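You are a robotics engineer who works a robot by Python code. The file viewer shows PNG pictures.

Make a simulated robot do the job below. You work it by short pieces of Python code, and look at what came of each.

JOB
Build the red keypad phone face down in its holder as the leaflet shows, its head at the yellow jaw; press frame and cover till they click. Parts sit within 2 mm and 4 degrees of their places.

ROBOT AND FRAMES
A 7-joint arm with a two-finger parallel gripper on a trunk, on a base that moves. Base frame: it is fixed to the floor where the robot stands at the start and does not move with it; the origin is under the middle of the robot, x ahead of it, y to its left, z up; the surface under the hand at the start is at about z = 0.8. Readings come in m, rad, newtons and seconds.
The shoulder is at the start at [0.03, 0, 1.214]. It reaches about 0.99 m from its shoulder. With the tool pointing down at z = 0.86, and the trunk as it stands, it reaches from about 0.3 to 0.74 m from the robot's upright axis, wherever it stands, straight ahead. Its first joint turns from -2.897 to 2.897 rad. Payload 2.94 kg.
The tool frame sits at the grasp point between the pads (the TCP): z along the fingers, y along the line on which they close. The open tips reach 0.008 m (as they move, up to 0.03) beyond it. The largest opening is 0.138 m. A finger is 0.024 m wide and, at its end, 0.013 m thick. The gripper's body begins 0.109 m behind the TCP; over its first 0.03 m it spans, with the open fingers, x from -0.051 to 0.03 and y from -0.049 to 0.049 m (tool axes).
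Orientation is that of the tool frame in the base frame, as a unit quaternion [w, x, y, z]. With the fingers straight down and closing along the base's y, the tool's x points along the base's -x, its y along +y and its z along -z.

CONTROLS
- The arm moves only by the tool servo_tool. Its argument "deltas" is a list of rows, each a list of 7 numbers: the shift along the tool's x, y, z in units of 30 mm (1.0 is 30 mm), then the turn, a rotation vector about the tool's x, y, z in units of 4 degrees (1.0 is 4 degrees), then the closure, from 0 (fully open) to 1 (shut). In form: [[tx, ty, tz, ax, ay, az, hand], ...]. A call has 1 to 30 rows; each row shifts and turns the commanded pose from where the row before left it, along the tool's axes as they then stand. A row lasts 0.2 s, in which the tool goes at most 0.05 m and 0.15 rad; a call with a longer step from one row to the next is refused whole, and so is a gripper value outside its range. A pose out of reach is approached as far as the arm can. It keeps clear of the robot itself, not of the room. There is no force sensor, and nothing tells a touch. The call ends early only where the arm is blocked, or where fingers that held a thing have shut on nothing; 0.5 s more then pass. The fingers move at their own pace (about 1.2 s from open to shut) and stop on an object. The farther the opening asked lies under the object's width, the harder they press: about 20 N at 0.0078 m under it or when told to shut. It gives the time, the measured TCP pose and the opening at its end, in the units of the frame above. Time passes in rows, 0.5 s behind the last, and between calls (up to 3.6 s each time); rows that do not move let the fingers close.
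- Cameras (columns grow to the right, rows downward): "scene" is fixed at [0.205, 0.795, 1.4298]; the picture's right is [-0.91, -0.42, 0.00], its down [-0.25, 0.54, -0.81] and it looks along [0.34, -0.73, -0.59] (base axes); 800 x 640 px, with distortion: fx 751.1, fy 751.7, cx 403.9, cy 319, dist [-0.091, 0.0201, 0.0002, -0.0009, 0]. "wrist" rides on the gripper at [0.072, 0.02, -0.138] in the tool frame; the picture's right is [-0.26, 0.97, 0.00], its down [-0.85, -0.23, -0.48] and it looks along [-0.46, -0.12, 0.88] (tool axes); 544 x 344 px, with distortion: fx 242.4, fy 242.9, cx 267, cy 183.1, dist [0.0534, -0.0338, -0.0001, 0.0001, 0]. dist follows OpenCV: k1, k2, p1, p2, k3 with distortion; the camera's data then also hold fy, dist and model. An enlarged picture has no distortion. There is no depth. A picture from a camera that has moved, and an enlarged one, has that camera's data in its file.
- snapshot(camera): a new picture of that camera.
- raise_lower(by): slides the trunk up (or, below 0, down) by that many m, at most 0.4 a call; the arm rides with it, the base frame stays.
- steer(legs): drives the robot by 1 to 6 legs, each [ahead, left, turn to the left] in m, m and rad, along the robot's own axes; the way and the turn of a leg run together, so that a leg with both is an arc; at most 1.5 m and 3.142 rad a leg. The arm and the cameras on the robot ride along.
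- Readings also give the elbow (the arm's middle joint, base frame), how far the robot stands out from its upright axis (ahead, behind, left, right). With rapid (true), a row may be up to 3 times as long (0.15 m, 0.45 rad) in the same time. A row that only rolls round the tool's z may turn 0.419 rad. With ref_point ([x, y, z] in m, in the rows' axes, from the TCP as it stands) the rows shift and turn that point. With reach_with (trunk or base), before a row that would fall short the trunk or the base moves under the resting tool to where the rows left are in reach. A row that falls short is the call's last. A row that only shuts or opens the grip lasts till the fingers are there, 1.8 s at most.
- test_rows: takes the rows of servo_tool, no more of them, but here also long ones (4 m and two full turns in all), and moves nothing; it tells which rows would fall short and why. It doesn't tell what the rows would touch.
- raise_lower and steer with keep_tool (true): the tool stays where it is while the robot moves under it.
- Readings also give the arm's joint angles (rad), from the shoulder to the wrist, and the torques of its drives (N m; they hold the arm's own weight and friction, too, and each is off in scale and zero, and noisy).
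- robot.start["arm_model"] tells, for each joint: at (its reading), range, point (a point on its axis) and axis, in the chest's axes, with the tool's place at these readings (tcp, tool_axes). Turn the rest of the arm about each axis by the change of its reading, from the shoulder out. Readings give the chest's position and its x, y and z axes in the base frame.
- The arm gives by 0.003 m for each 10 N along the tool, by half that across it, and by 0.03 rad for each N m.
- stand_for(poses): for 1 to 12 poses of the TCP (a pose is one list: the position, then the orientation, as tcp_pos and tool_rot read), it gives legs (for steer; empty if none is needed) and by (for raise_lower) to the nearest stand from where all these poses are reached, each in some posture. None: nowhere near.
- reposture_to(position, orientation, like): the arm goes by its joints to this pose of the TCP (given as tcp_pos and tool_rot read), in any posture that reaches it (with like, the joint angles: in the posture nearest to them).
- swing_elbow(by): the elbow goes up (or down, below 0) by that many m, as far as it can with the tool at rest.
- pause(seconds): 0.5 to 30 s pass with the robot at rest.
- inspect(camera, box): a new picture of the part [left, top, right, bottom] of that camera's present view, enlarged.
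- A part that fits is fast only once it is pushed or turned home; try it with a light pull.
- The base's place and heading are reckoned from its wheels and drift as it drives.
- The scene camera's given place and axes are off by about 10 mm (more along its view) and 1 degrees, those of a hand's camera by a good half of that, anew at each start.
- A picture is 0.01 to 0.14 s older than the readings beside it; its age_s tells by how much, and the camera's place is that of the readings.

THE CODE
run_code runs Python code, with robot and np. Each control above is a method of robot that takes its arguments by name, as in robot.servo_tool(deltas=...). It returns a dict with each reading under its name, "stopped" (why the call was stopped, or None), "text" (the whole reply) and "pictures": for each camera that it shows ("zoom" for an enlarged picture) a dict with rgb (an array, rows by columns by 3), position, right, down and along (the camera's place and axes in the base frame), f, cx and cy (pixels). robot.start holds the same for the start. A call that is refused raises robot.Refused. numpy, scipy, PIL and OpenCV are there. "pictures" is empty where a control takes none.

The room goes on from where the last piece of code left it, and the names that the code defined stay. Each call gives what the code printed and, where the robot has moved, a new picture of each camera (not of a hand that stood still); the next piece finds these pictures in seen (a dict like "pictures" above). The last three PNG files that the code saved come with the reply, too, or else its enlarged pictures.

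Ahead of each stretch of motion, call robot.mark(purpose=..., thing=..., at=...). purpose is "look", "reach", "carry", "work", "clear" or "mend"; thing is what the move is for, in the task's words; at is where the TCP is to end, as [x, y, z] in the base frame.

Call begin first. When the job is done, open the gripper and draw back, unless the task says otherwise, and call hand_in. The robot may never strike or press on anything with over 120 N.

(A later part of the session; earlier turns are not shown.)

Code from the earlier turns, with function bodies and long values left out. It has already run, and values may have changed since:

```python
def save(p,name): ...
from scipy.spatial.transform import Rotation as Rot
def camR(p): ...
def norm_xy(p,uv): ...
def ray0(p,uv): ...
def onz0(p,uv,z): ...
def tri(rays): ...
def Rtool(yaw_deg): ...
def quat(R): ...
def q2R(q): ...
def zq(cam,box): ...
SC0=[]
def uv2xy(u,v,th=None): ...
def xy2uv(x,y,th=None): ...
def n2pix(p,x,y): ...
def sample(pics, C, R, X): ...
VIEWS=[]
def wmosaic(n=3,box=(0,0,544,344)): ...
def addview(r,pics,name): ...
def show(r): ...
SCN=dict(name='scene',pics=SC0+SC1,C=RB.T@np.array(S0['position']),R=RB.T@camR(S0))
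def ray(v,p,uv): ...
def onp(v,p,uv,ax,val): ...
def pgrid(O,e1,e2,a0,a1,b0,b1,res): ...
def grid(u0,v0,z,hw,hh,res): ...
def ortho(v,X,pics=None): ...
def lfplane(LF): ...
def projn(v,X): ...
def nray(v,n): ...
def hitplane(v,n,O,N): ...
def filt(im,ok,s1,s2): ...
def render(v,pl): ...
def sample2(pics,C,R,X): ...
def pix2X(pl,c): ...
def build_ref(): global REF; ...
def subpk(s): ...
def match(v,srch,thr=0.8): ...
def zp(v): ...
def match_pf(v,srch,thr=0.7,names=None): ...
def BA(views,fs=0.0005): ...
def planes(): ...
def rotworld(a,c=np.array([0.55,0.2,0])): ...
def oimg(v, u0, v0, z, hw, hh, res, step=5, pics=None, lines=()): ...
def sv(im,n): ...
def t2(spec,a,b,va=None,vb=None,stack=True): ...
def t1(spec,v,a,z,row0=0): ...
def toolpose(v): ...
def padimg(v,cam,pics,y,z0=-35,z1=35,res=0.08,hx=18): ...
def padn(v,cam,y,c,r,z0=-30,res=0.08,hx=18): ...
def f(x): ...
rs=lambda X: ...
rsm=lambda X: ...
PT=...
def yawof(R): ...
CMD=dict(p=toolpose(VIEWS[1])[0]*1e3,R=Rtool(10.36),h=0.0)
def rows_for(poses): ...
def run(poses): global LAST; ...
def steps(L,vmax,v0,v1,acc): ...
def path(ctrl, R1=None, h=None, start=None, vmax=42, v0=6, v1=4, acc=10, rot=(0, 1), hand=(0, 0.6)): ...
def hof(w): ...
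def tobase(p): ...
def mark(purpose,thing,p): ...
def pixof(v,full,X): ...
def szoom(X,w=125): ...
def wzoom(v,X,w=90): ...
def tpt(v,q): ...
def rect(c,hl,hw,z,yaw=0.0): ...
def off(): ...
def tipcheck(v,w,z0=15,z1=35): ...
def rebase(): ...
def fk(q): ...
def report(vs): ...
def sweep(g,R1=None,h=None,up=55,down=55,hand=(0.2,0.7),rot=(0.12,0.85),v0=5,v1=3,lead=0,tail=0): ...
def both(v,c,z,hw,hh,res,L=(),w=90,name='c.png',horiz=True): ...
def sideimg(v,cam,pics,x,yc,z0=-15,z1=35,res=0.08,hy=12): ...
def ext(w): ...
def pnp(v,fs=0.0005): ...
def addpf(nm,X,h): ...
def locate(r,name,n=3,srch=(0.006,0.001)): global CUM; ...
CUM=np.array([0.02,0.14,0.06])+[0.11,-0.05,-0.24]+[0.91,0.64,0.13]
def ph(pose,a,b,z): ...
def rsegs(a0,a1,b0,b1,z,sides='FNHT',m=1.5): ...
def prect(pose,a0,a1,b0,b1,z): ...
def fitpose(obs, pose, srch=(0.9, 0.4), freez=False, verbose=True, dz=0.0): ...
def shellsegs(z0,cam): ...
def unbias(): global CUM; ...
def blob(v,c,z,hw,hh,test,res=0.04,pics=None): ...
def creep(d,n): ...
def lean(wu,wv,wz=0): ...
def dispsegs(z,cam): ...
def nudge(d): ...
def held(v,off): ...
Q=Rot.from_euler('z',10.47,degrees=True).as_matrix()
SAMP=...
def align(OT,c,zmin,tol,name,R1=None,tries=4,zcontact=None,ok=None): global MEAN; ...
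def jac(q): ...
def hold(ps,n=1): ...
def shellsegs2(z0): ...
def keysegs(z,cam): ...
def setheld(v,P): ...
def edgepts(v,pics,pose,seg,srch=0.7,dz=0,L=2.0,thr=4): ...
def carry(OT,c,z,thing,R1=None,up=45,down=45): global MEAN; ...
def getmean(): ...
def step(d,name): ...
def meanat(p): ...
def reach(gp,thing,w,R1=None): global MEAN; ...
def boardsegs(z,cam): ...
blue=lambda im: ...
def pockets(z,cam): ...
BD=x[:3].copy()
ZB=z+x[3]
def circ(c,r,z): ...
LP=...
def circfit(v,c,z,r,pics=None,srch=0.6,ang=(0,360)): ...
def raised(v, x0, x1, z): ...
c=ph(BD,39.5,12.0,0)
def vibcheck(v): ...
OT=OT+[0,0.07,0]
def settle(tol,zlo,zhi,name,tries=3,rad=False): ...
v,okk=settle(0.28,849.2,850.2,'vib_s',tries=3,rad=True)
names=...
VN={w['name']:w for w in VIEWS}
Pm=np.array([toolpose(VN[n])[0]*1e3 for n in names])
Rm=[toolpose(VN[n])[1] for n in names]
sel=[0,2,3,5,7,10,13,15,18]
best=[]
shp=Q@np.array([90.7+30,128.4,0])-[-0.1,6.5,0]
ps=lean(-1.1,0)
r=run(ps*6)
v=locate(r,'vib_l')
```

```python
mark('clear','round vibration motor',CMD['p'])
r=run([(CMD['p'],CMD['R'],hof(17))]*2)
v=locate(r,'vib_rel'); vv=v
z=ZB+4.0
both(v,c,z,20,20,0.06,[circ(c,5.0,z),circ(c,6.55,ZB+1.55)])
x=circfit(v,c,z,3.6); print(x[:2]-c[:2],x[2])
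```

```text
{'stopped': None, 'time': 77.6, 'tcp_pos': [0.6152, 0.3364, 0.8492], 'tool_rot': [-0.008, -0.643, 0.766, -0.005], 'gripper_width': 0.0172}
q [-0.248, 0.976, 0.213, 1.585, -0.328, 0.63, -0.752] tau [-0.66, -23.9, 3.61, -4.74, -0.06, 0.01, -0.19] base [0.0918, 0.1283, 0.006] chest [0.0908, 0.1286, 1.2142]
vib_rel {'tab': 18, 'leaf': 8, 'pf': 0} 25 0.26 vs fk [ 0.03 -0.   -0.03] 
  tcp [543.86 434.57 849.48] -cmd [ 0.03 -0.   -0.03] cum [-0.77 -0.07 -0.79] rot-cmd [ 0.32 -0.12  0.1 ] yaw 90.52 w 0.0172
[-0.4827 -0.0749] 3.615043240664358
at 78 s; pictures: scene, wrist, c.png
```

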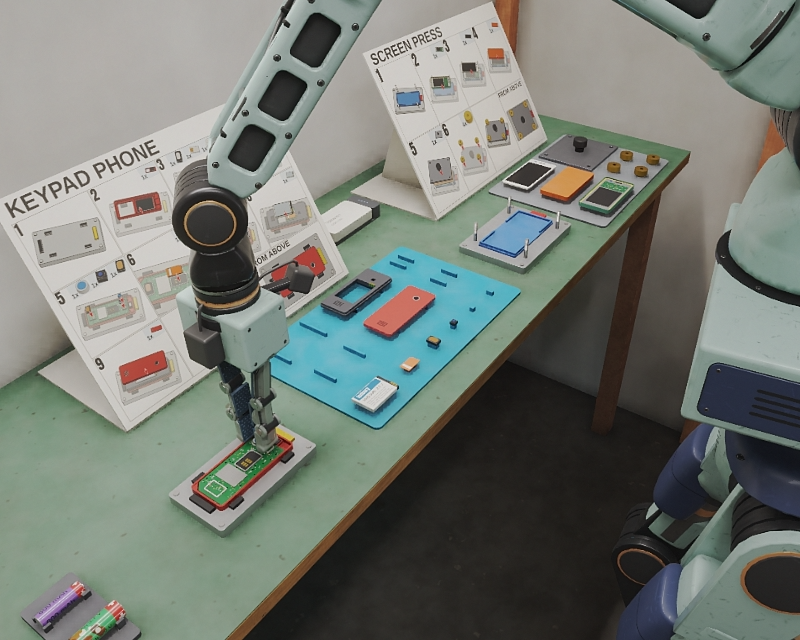

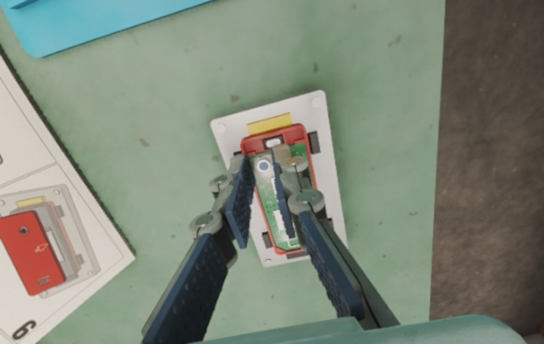

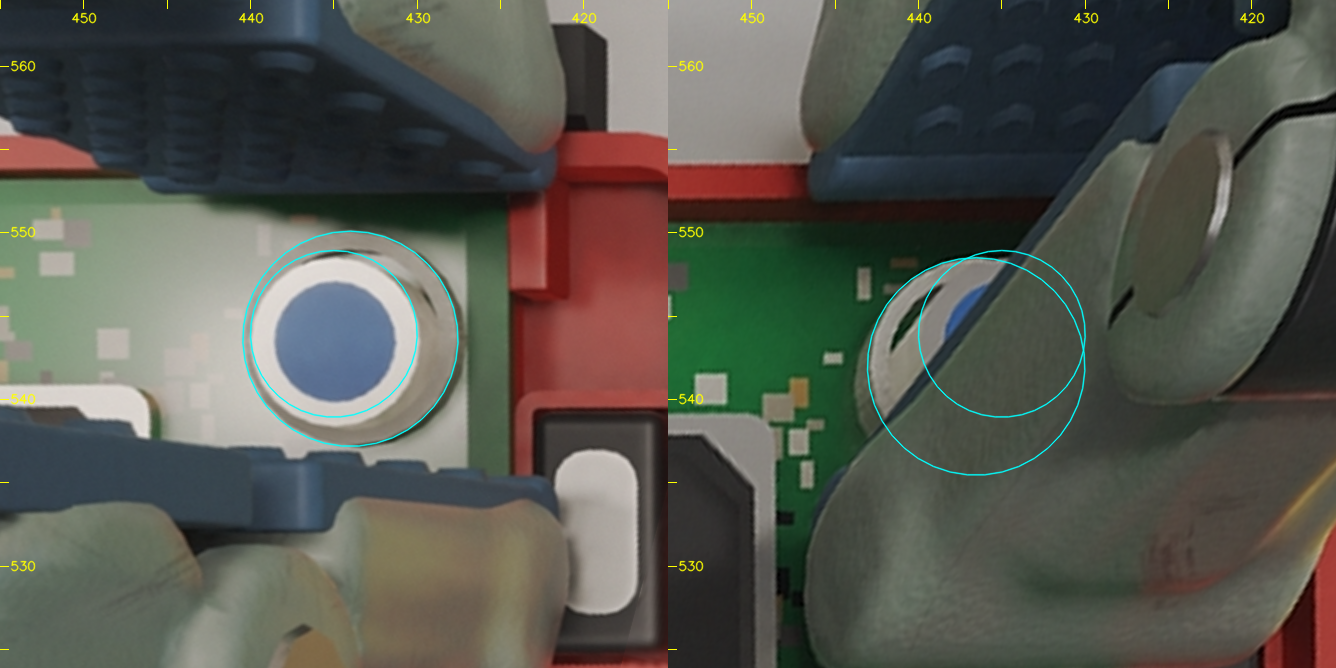

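```python
cv_=c.copy()
gp=np.array([PT['cam'][0],PT['cam'][1],840.1])
r=reach(gp,'camera module',17,R1=Rtool(90.3))
v=locate(r,'at_cam'); print('want',gp)
z=PT['cam'][2]
both(v,PT['cam'],z,20,20,0.06,[rect(PT['cam'],4.2,4.2,z)])
HS=[szoom(PT['holder'],130)]
def stereo(va,xa,vb,xb,z):
    rays=[]
    for w,x in((va,xa),(vb,xb)):
        d=np.r_[x[:2],z]*1e-3-w['C']; rays.append((w['C'],d/np.linalg.norm(d)))
    X,e=tri(rays); return X*1e3,e[0]*1e3
X,e=stereo(vv,circfit(vv,cv_-[0.4,0,0],ZB+4,3.6),SCN,circfit(SCN,cv_-[0.4,0,0],ZB+4,3.6,pics=HS),ZB+4); print('motor',X-[cv_[0],cv_[1],ZB],e)
x=fitpose([(SCN,HS,pockets(ZB,'s'))],BD,srch=(0.5,0.3))
sv(oimg(SCN,532,440,ZB+1.55,30,27,0.07,pics=HS,lines=LP),'a.png')
```

```text
{'stopped': None, 'time': 81.1, 'tcp_pos': [0.4992, 0.0255, 0.8398], 'tool_rot': [-0.001, -0.643, 0.766, -0.001], 'gripper_width': 0.0172}
q [0.41, 0.792, 0.161, 2.124, -0.468, 0.258, -1.236] tau [-0.98, -19.57, 3.08, -2.7, -0.03, -0.12, -0.14] base [0.0918, 0.1283, 0.006] chest [0.0908, 0.1285, 1.2142]
at_cam {'tab': 4, 'leaf': 6, 'pf': 4} 14 0.259 vs fk [-0.94 -0.19 -0.92] 
  tcp [486.26 109.71 840.09] -cmd [-1.14 -0.54 -0.01] cum [-1.42 -0.53 -0.59] rot-cmd [ 0.27 -0.21  0.26] yaw 90.56 w 0.0172
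want [487.4027 110.2518 840.1   ]
motor [-0.5052 -0.0987  4.01  ] 0.027800533885357092
fit [531.71 474.43   0.32   0.     0.     0.  ] sF:-0.05(8) sH:-0.00(13) sN:-0.06(9) sH:0.02(4) sF:0.08(9) sT:-0.08(4) sN:-0.02(3) sH:0.05(3) sF:0.05(3) sT:-0.01(3) sN:-0.01(4) sH:0.05(7) sF:0.07(4) sT:-0.03(7)
at 81 s; pictures: scene, wrist, c.png, a.png
```

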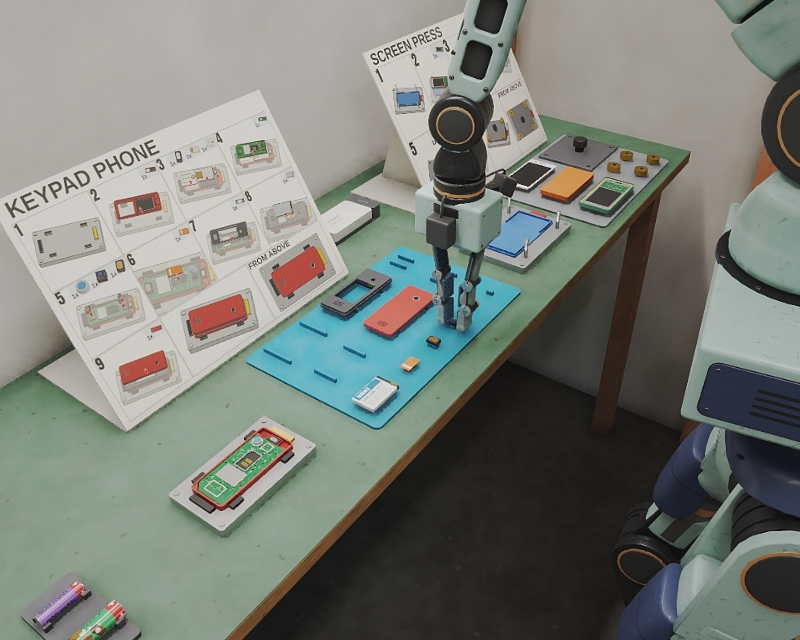

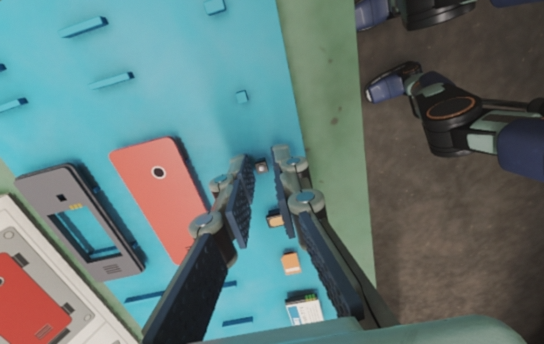

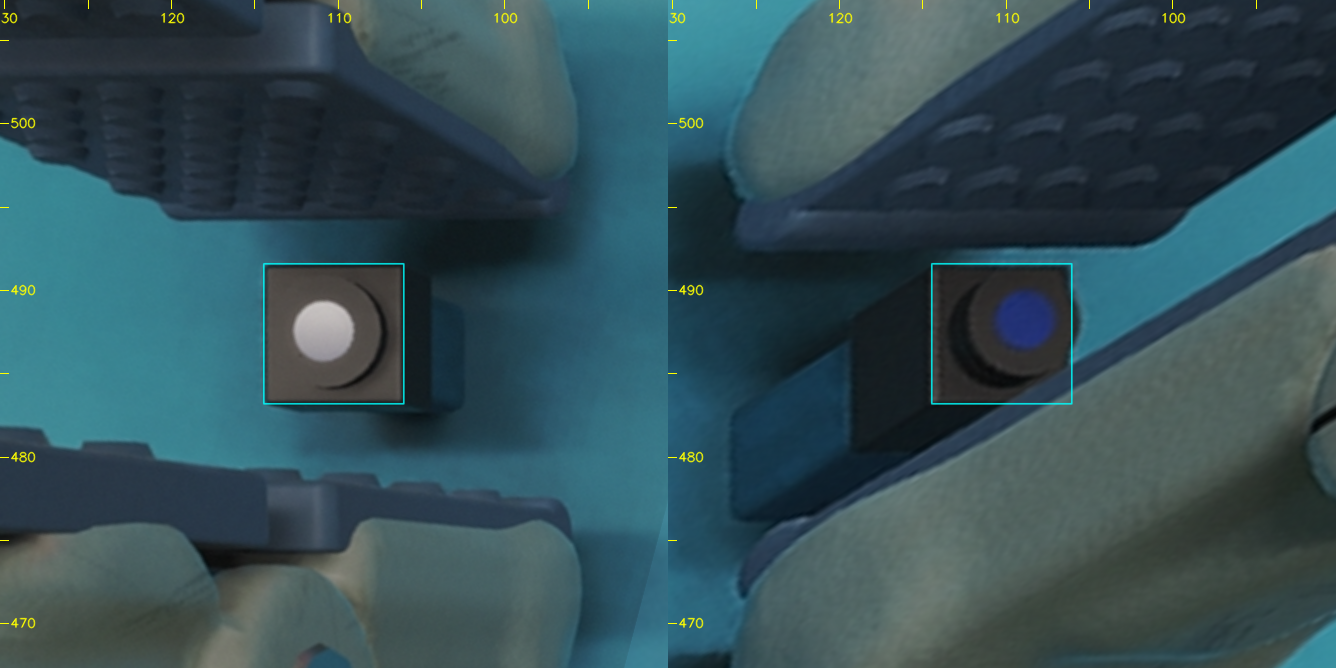

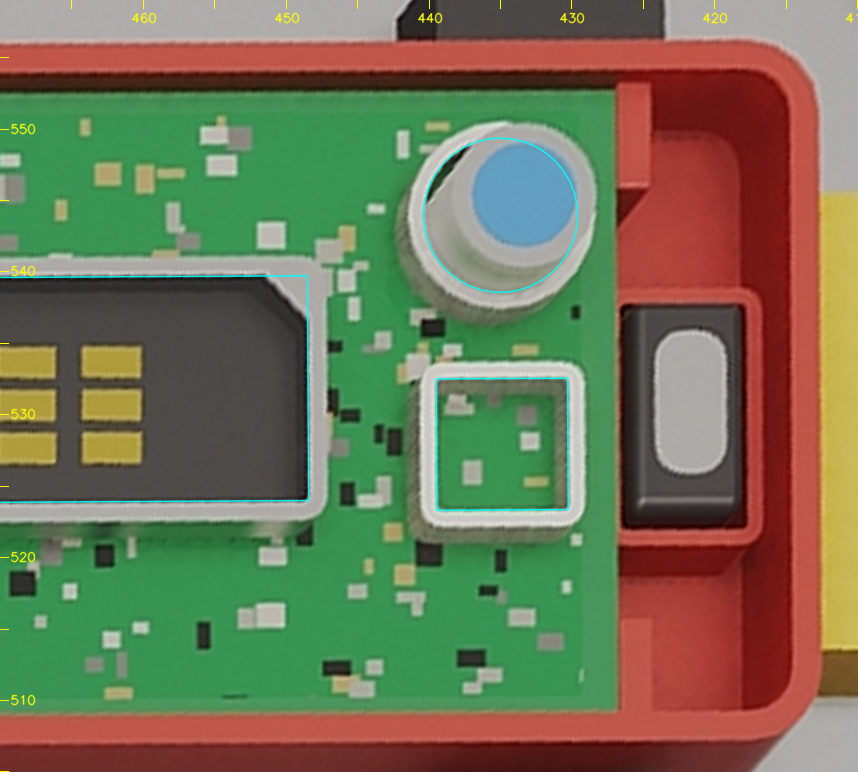

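```python
g=CMD['p']+[1.0,0,0]
r=run([(g,CMD['R'],hof(13.5))]*3)
v=locate(r,'at_cam2')
both(v,PT['cam'],z,20,20,0.06,[rect(PT['cam'],4.2,4.2,z)])
zl=z+1.25; x0=circfit(v,PT['cam'],zl,1.8); print(x0,circfit(SCN,PT['cam'],zl,1.8,pics=SC0))
```

```text
{'stopped': None, 'time': 81.9, 'tcp_pos': [0.5002, 0.0256, 0.8412], 'tool_rot': [-0.001, -0.643, 0.766, -0.001], 'gripper_width': 0.0133}
q [0.412, 0.794, 0.162, 2.119, -0.468, 0.262, -1.237] tau [-0.62, -18.93, 3.28, -2.54, -0.09, -0.13, -0.19] base [0.0918, 0.1283, 0.006] chest [0.0908, 0.1286, 1.2142]
at_cam2 {'tab': 4, 'leaf': 6, 'pf': 4} 14 0.357 vs fk [0.23 0.56 0.29] 
  tcp [487.74 109.42 840.21] -cmd [ 0.49 -0.29  0.12] cum [-0.93 -0.82 -0.46] rot-cmd [ 0.26 -0.22  0.27] yaw 90.56 w 0.0133
[487.4479 110.2595   1.778 ] [487.4507 110.2443   1.7727]
at 82 s; pictures: scene, wrist, c.png
```

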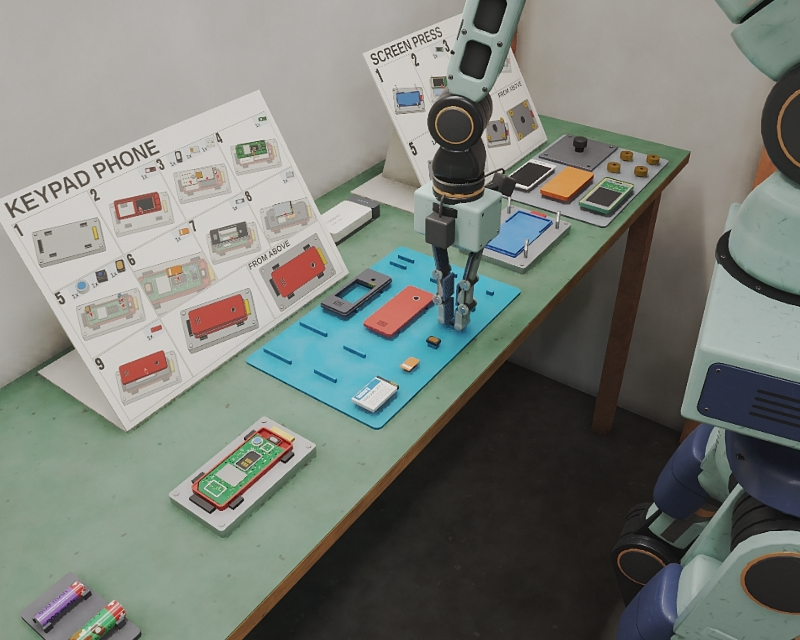

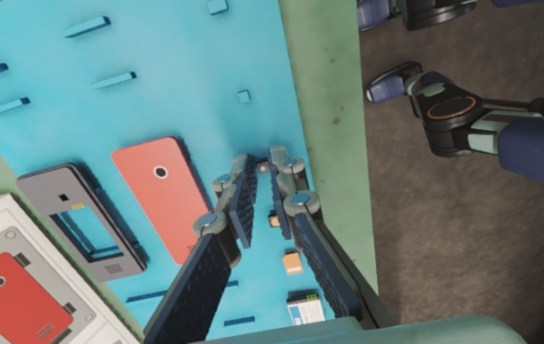

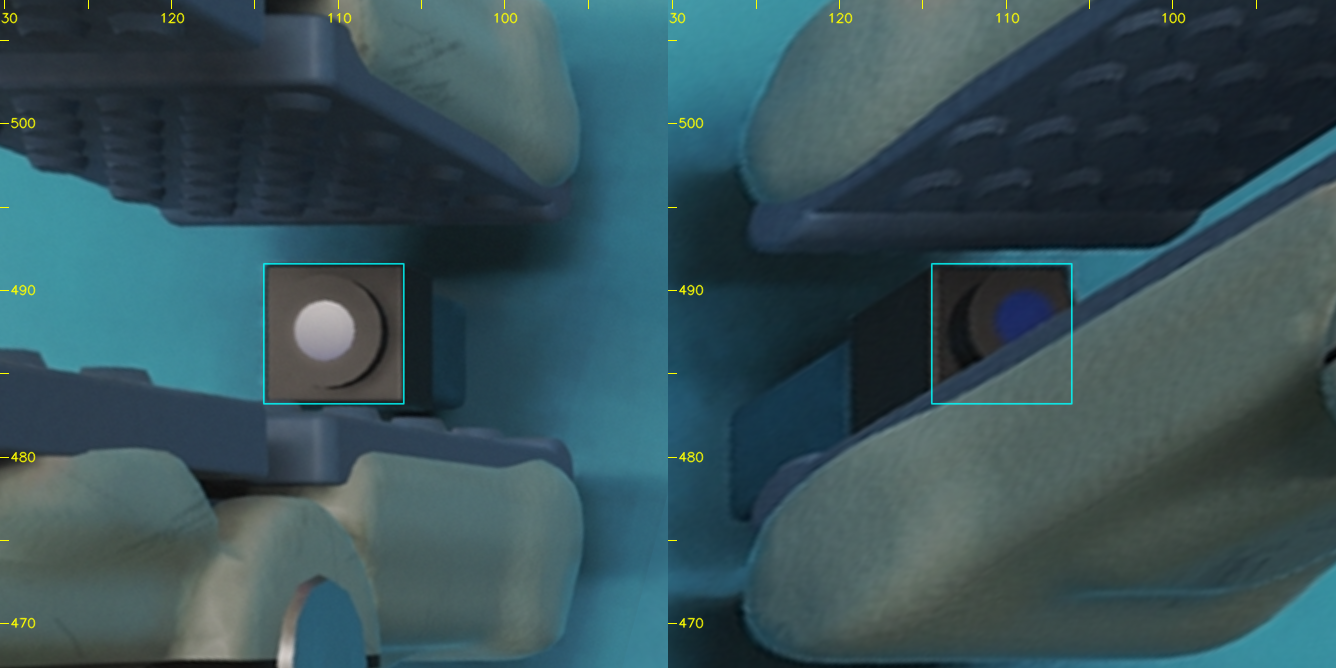

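```python
v0=v
r=run([(CMD['p'],CMD['R'],hof(4.6))]*2)
v=locate(r,'grip_cam')
both(v,PT['cam'],z,14,14,0.04,[rect(PT['cam'],4.2,4.2,z)])
x1=circfit(v,[v['p'][0],x0[1]],zl,1.8,ang=(-100,100)); P=raised(v,x0,x1,zl); print(x1,P)
sv(sideimg(v,SCN,v['s'],-12,0,5,35,0.06,30),'b.png')
```

```text
{'stopped': None, 'time': 83.1, 'tcp_pos': [0.5001, 0.0255, 0.8412], 'tool_rot': [-0.001, -0.643, 0.766, -0.001], 'gripper_width': 0.0088}
q [0.412, 0.794, 0.162, 2.119, -0.468, 0.262, -1.237] tau [-0.41, -18.81, 3.44, -3.04, -0.07, -0.02, -0.19] base [0.0918, 0.1283, 0.006] chest [0.0908, 0.1286, 1.2142]
grip_cam {'tab': 4, 'leaf': 6, 'pf': 4} 14 0.297 vs fk [ 0.01  0.02 -0.06] 
  tcp [487.75 109.44 840.15] -cmd [ 0.01  0.02 -0.06] cum [-0.92 -0.8  -0.52] rot-cmd [ 0.27 -0.21  0.26] yaw 90.56 w 0.0088
[487.8841 110.4022   1.8082] [487.8431 110.2595 817.2133]
at 83 s; pictures: scene, wrist, c.png, b.png
```

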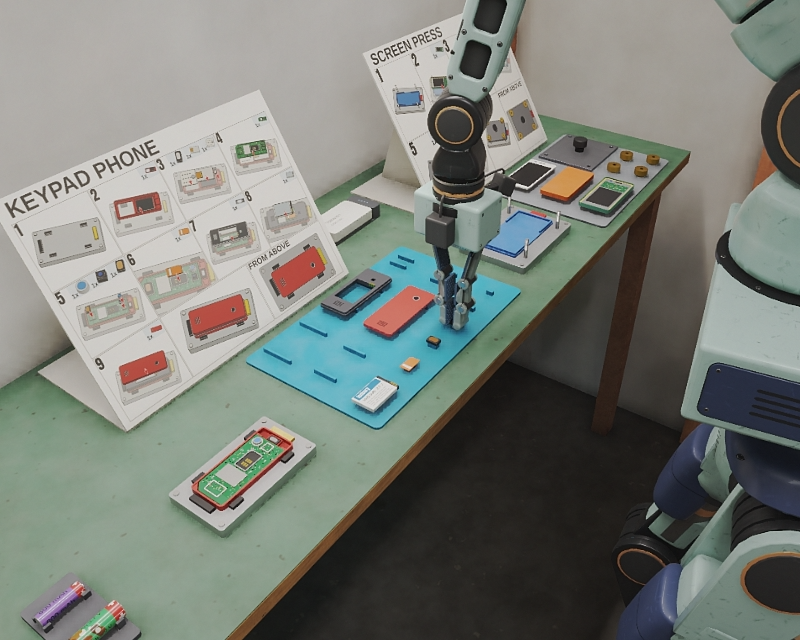

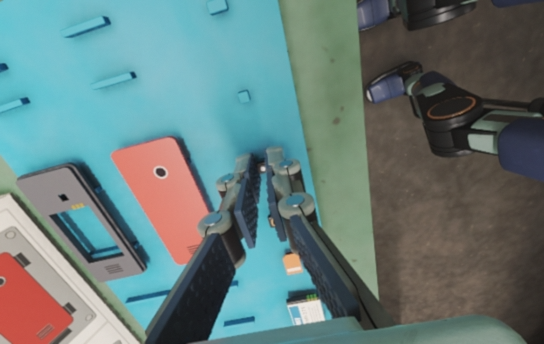

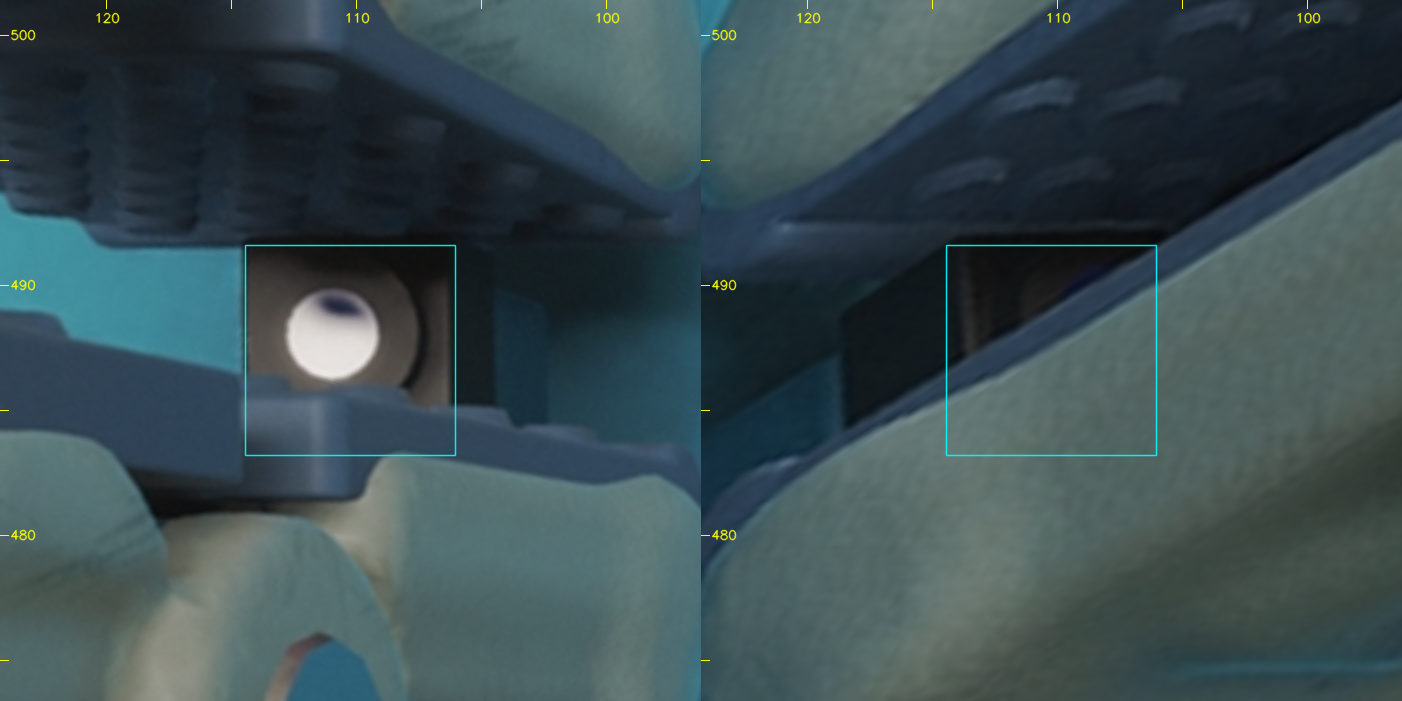

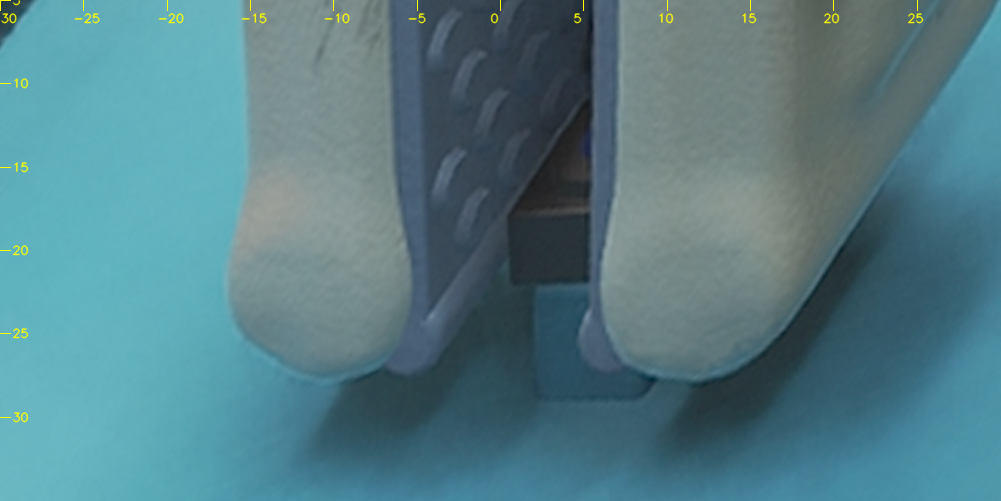

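```python
OL=setheld(v,[487.84,110.22,817.3]); OT=OL+[0,0,4.5]; print(OT)
c=ph(BD,39.56,-4.0,0)+[0.1,0,0]
r=carry(OT,c,851.6,'camera module')
v=locate(r,'cam_over'); SAMP.append(CUM.copy())
def camcheck(v):
    P=held(v,OL); z=P[2]
    both(v,c,z,14,14,0.045,[prect(BD,34.94,44.14,-8.6,0.6,z-1.25),prect(BD,34.94,44.14,-8.6,0.6,ZB+1.55)])
    x=circfit(v,P,z,1.8,ang=(-180,180)); print('held',(held(v,OT)[:2]-c[:2]).round(2),'slip',(x[:2]-P[:2]).round(2),x[2].round(2))
camcheck(v)
```

```text
[-0.6687 -0.0074 27.355 ]
{'stopped': None, 'time': 86.6, 'tcp_pos': [0.5998, 0.3381, 0.8515], 'tool_rot': [-0.001, -0.643, 0.766, 0.0], 'gripper_width': 0.0086}
q [-0.262, 0.941, 0.201, 1.653, -0.3, 0.581, -0.757] tau [-0.6, -23.65, 3.63, -4.54, -0.06, -0.15, -0.19] base [0.0918, 0.1283, 0.006] chest [0.0907, 0.1285, 1.2144]
cam_over {'tab': 22, 'leaf': 7, 'pf': 0} 28 0.169 vs fk [ 1.02 -0.24  0.4 ] 
  tcp [528.44 435.22 852.09] -cmd [0.5  1.23 0.49] cum [-0.24  0.93 -0.32] rot-cmd [ 0.19 -0.2   0.25] yaw 90.55 w 0.0086
held [0.49 1.12] slip [0.07 0.13] 1.82
at 87 s; pictures: scene, wrist, c.png
```

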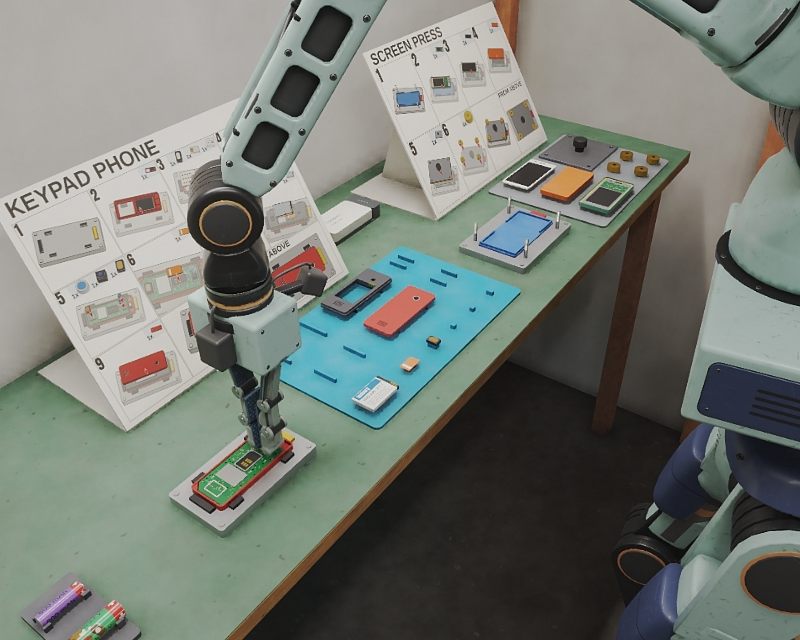

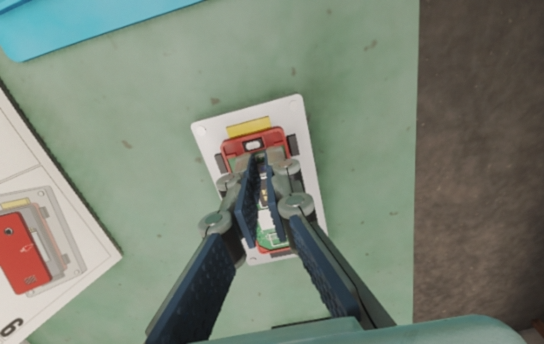

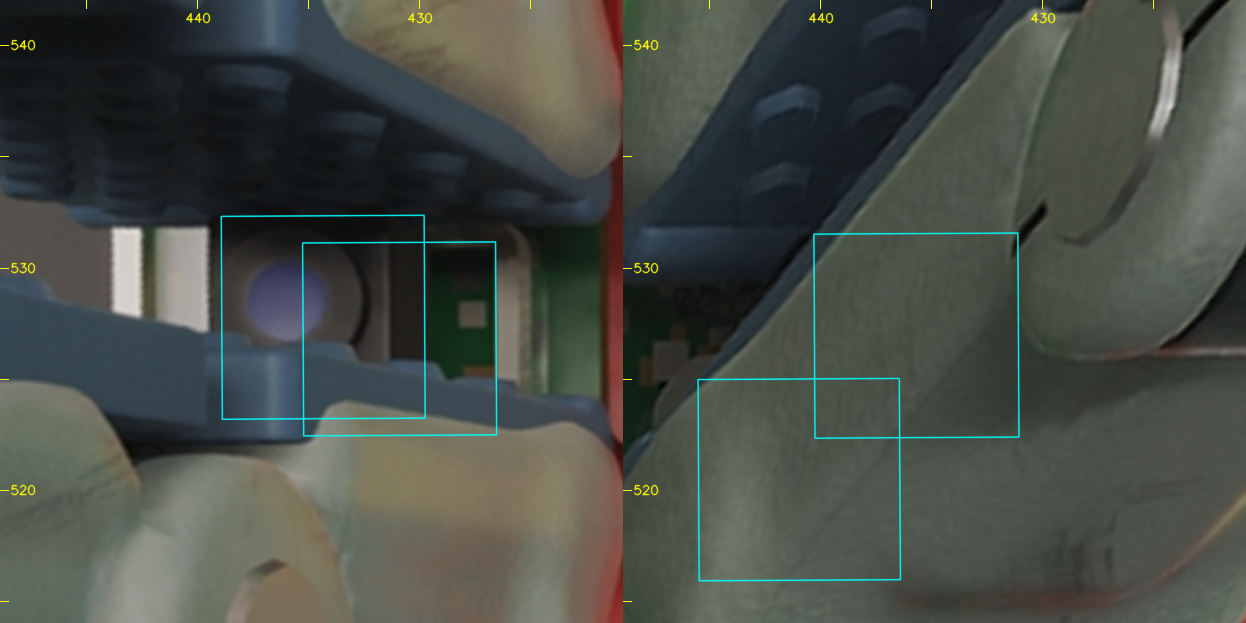

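```python
OL=OL+[-0.05,-0.04,-0.18]; OT=OL+[0,0,4.5]
v=step([-0.35,-0.8,-0.45],'cam_a'); camcheck(v)
```

```text
{'stopped': None, 'time': 87.5, 'tcp_pos': [0.5989, 0.3374, 0.8495], 'tool_rot': [-0.001, -0.643, 0.766, 0.0], 'gripper_width': 0.0086}
q [-0.258, 0.941, 0.201, 1.656, -0.302, 0.576, -0.759] tau [-0.71, -23.23, 3.69, -4.8, -0.01, 0.03, -0.18] base [0.0918, 0.1283, 0.006] chest [0.0908, 0.1285, 1.2144]
cam_a {'tab': 22, 'leaf': 7, 'pf': 0} 28 0.183 vs fk [-1.    0.16 -0.25] 
  tcp [528.31 433.64 851.2 ] -cmd [ 0.22 -0.78 -0.44] cum [-0.01  0.15 -0.76] rot-cmd [ 0.23 -0.22  0.24] yaw 90.54 w 0.0086
held [ 0.42 -0.39] z 851.2
held [ 0.42 -0.39] slip [-0.   -0.01] 1.83
at 88 s; pictures: scene, wrist, c.png
```

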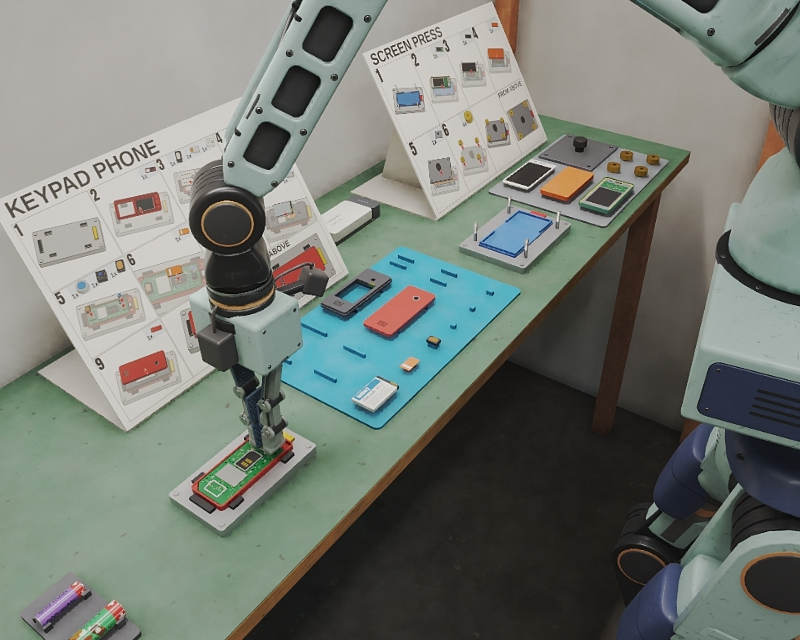

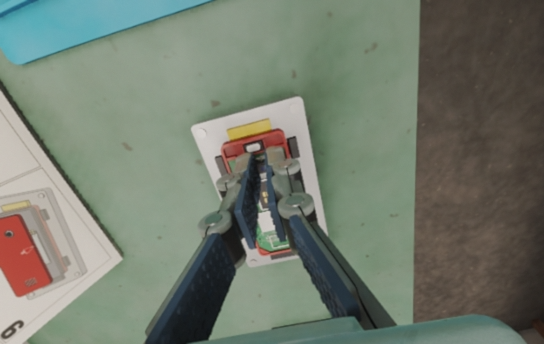

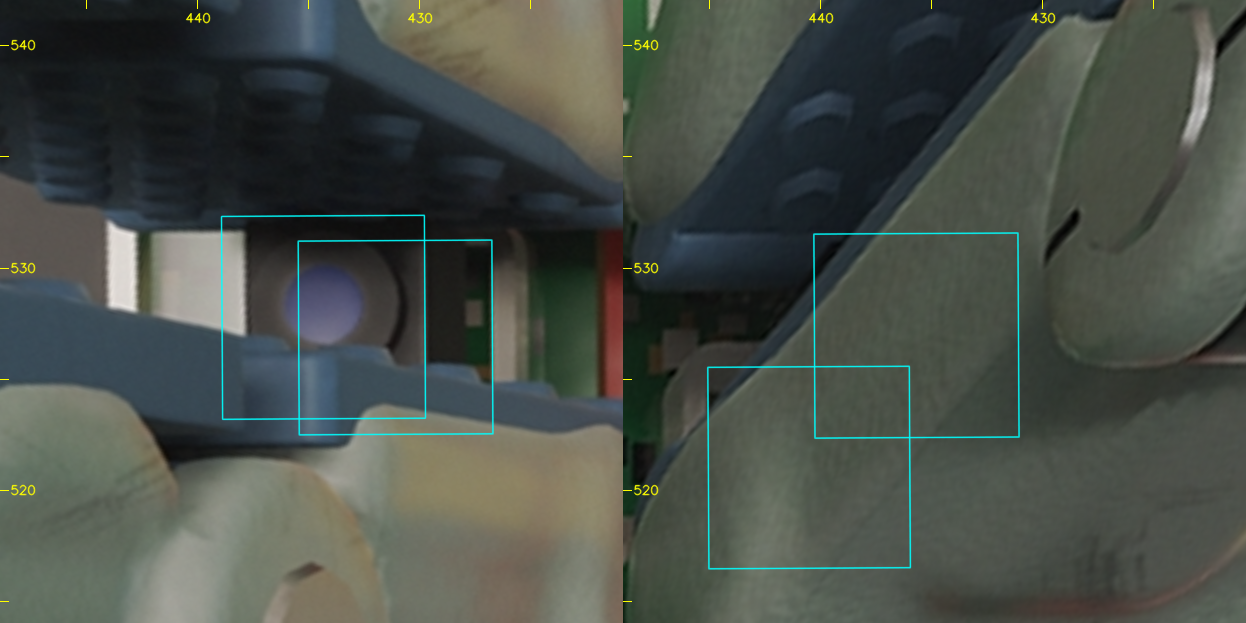

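```python
import inspect as _i
ps=lean(0.7,0.8); r=run(ps*5); v=locate(r,'cam_l1'); camcheck(v); print(held(v,OT))
```

```text
{'stopped': None, 'time': 88.6, 'tcp_pos': [0.5989, 0.3373, 0.8495], 'tool_rot': [0.001, -0.643, 0.766, 0.008], 'gripper_width': 0.0086}
q [-0.237, 0.944, 0.216, 1.655, -0.293, 0.576, -0.778] tau [-0.28, -23.19, 3.96, -4.45, -0.08, -0.04, -0.2] base [0.0918, 0.1283, 0.006] chest [0.0908, 0.1286, 1.2144]
cam_l1 {'tab': 22, 'leaf': 7, 'pf': 0} 28 0.191 vs fk [-0.13  0.51  0.31] 
  tcp [528.41 433.58 851.18] -cmd [ 0.1  -0.06 -0.02] cum [ 0.09  0.1  -0.78] rot-cmd [ 0.36 -0.43  0.24] yaw 90.55 w 0.0086
held [ 0.24 -0.05] slip [0.02 0.02] 1.86
[528.2738 434.8039 824.0199]
at 89 s; pictures: scene, wrist, c.png
```

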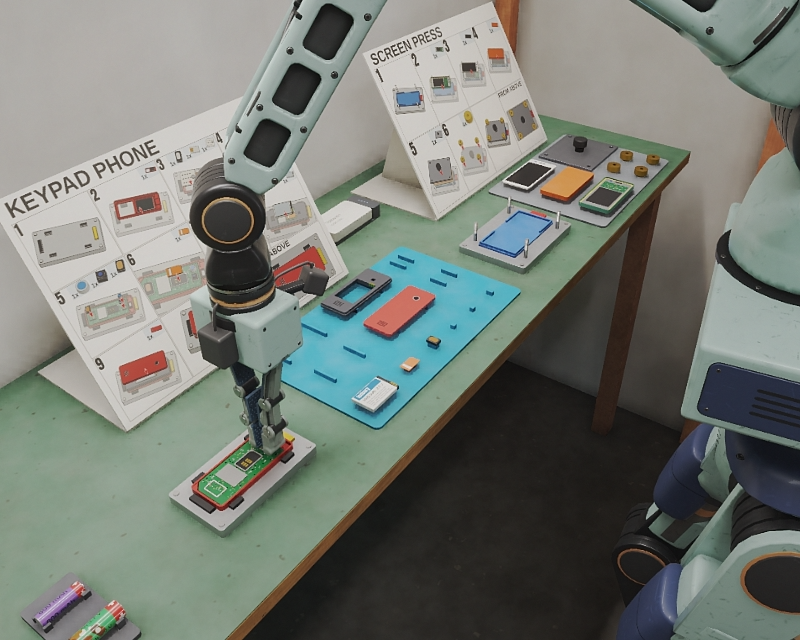

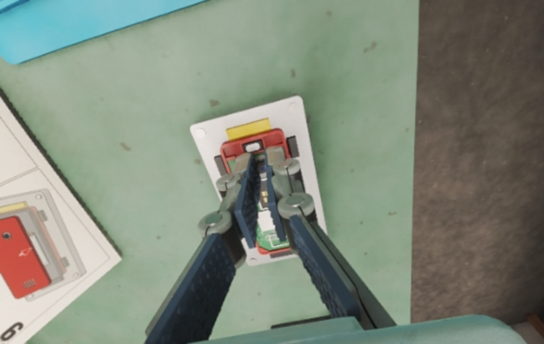

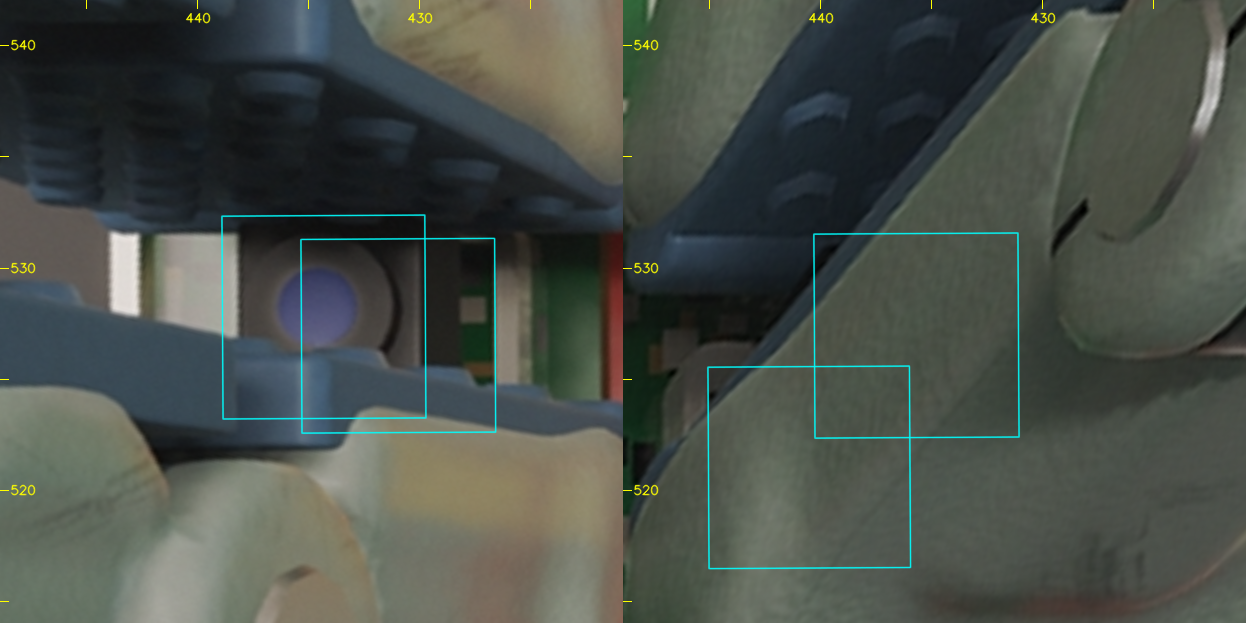

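```python
ps=lean(0,0.5); r=run(ps*5); v=locate(r,'cam_l2'); camcheck(v); print(held(v,OT))
```

```text
{'stopped': None, 'time': 89.9, 'tcp_pos': [0.5992, 0.3372, 0.8496], 'tool_rot': [-0.002, -0.644, 0.765, 0.013], 'gripper_width': 0.0086}
q [-0.227, 0.949, 0.225, 1.644, -0.288, 0.592, -0.789] tau [-0.36, -22.92, 4.35, -4.5, 0.01, -0.01, -0.15] base [0.0918, 0.1282, 0.006] chest [0.0908, 0.1286, 1.2144]
cam_l2 {'tab': 22, 'leaf': 7, 'pf': 0} 28 0.189 vs fk [ 0.03 -0.11 -0.32] 
  tcp [528.86 433.31 851.25] -cmd [ 0.45 -0.27  0.08] cum [ 0.53 -0.18 -0.7 ] rot-cmd [ 0.48 -0.26  0.26] yaw 90.58 w 0.0086
held [ 0.36 -0.27] slip [-0.09 -0.16] 1.75
[528.4014 434.5837 824.1032]
at 90 s; pictures: scene, wrist, c.png
```

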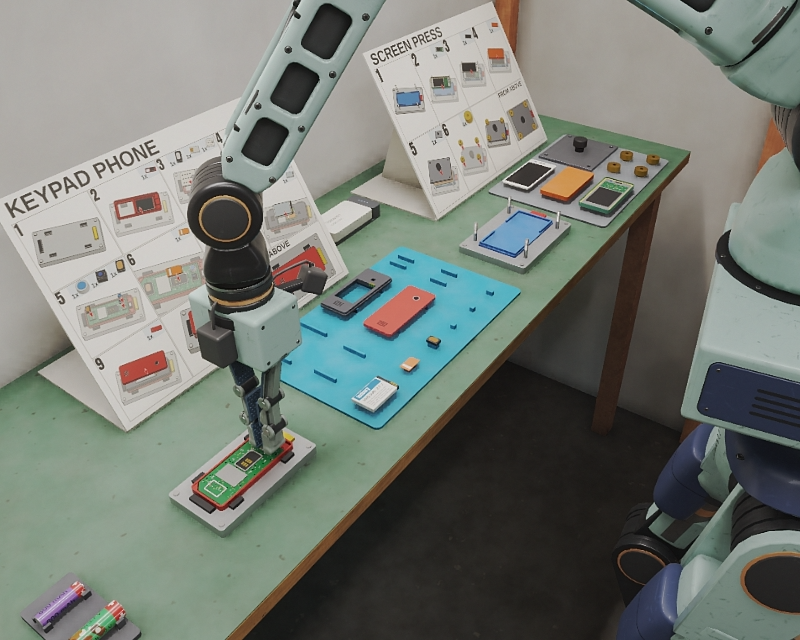

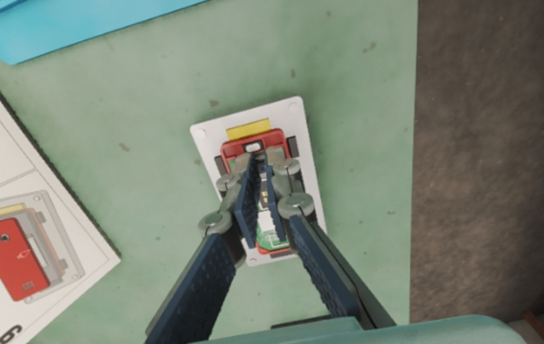

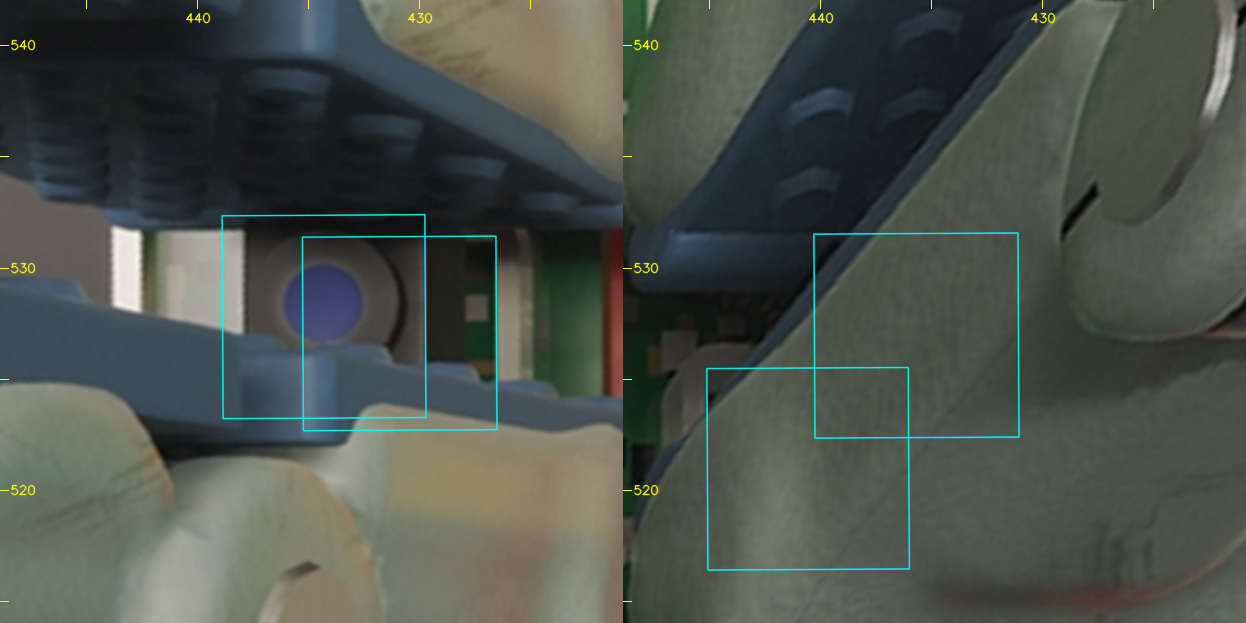

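```python
v=step([-0.45,0.38,0],'cam_s3'); camcheck(v); print(held(v,OT))
```

```text
{'stopped': None, 'time': 90.7, 'tcp_pos': [0.5997, 0.3383, 0.851], 'tool_rot': [-0.002, -0.644, 0.765, 0.013], 'gripper_width': 0.0086}
q [-0.229, 0.949, 0.227, 1.644, -0.288, 0.592, -0.787] tau [-0.49, -23.48, 4.15, -4.59, -0.02, 0.02, -0.21] base [0.0918, 0.1283, 0.006] chest [0.0908, 0.1286, 1.2144]
cam_s3 {'tab': 23, 'leaf': 7, 'pf': 0} 29 0.163 vs fk [ 0.41 -0.75 -0.19] 
  tcp [528.11 434.47 851.22] -cmd [-0.3   0.78 -0.03] cum [ 0.23  0.6  -0.74] rot-cmd [ 0.49 -0.24  0.24] yaw 90.56 w 0.0086
held [-0.39  0.89] z 851.22
held [-0.39  0.89] slip [-0.1  -0.14] 1.76
[527.6445 435.7486 824.0686]
at 91 s; pictures: scene, wrist, c.png
```

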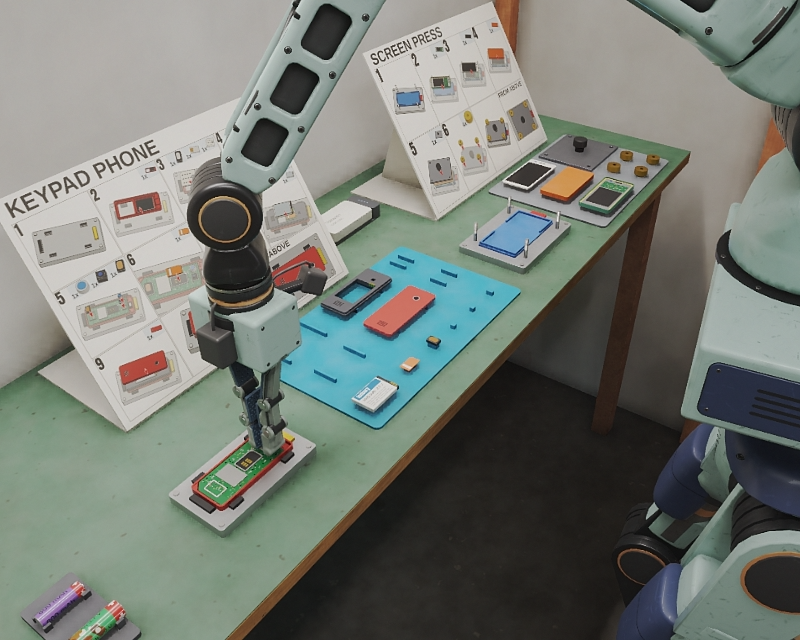

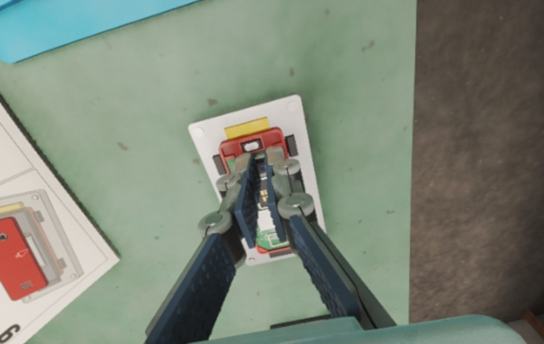

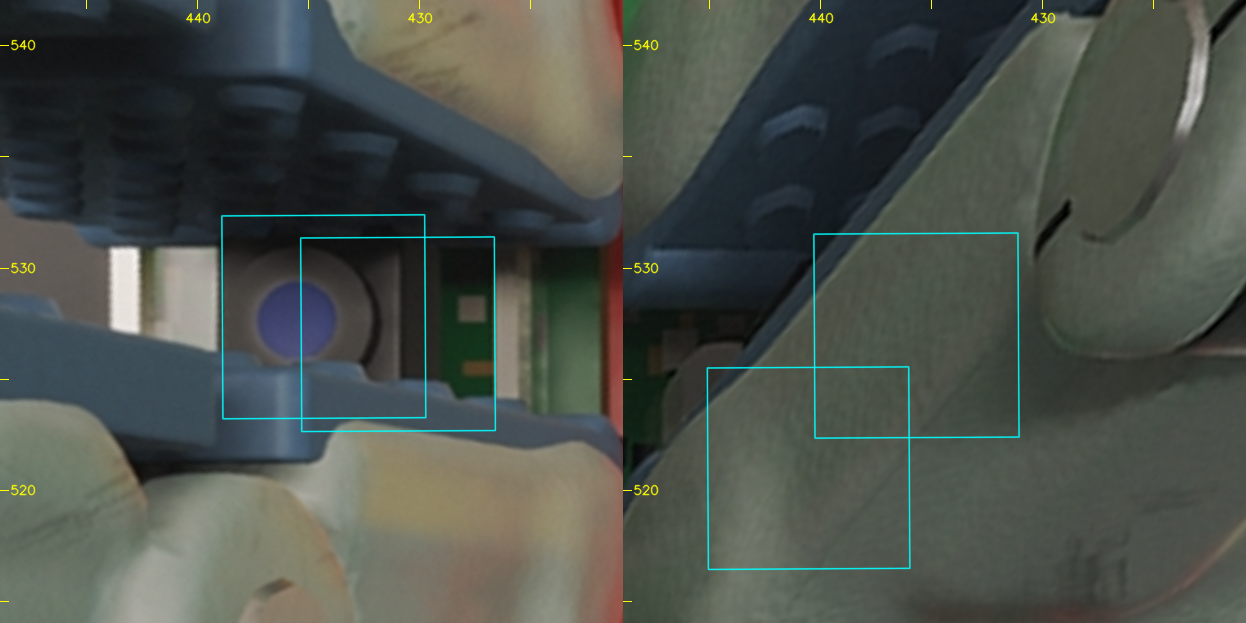

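```python
ps=lean(-1.3,-0.9); r=run(ps*5); v=locate(r,'cam_l3'); camcheck(v); print(held(v,OT))
```

```text
{'stopped': None, 'time': 91.8, 'tcp_pos': [0.5997, 0.3382, 0.851], 'tool_rot': [-0.005, -0.643, 0.766, -0.001], 'gripper_width': 0.0086}
q [-0.265, 0.946, 0.197, 1.646, -0.302, 0.59, -0.756] tau [-0.78, -23.39, 3.89, -4.55, -0.02, 0.06, -0.22] base [0.0918, 0.1283, 0.006] chest [0.0908, 0.1286, 1.2144]
cam_l3 {'tab': 22, 'leaf': 7, 'pf': 0} 28 0.136 vs fk [-0.22  1.02  0.83] 
  tcp [528.14 434.34 851.13] -cmd [ 0.03 -0.13 -0.09] cum [ 0.26  0.47 -0.83] rot-cmd [ 0.33 -0.38  0.24] yaw 90.53 w 0.0086
held [0.13 0.07] slip [ 0.02 -0.01] 1.85
[528.1715 434.9271 823.9514]
at 92 s; pictures: scene, wrist, c.png
```

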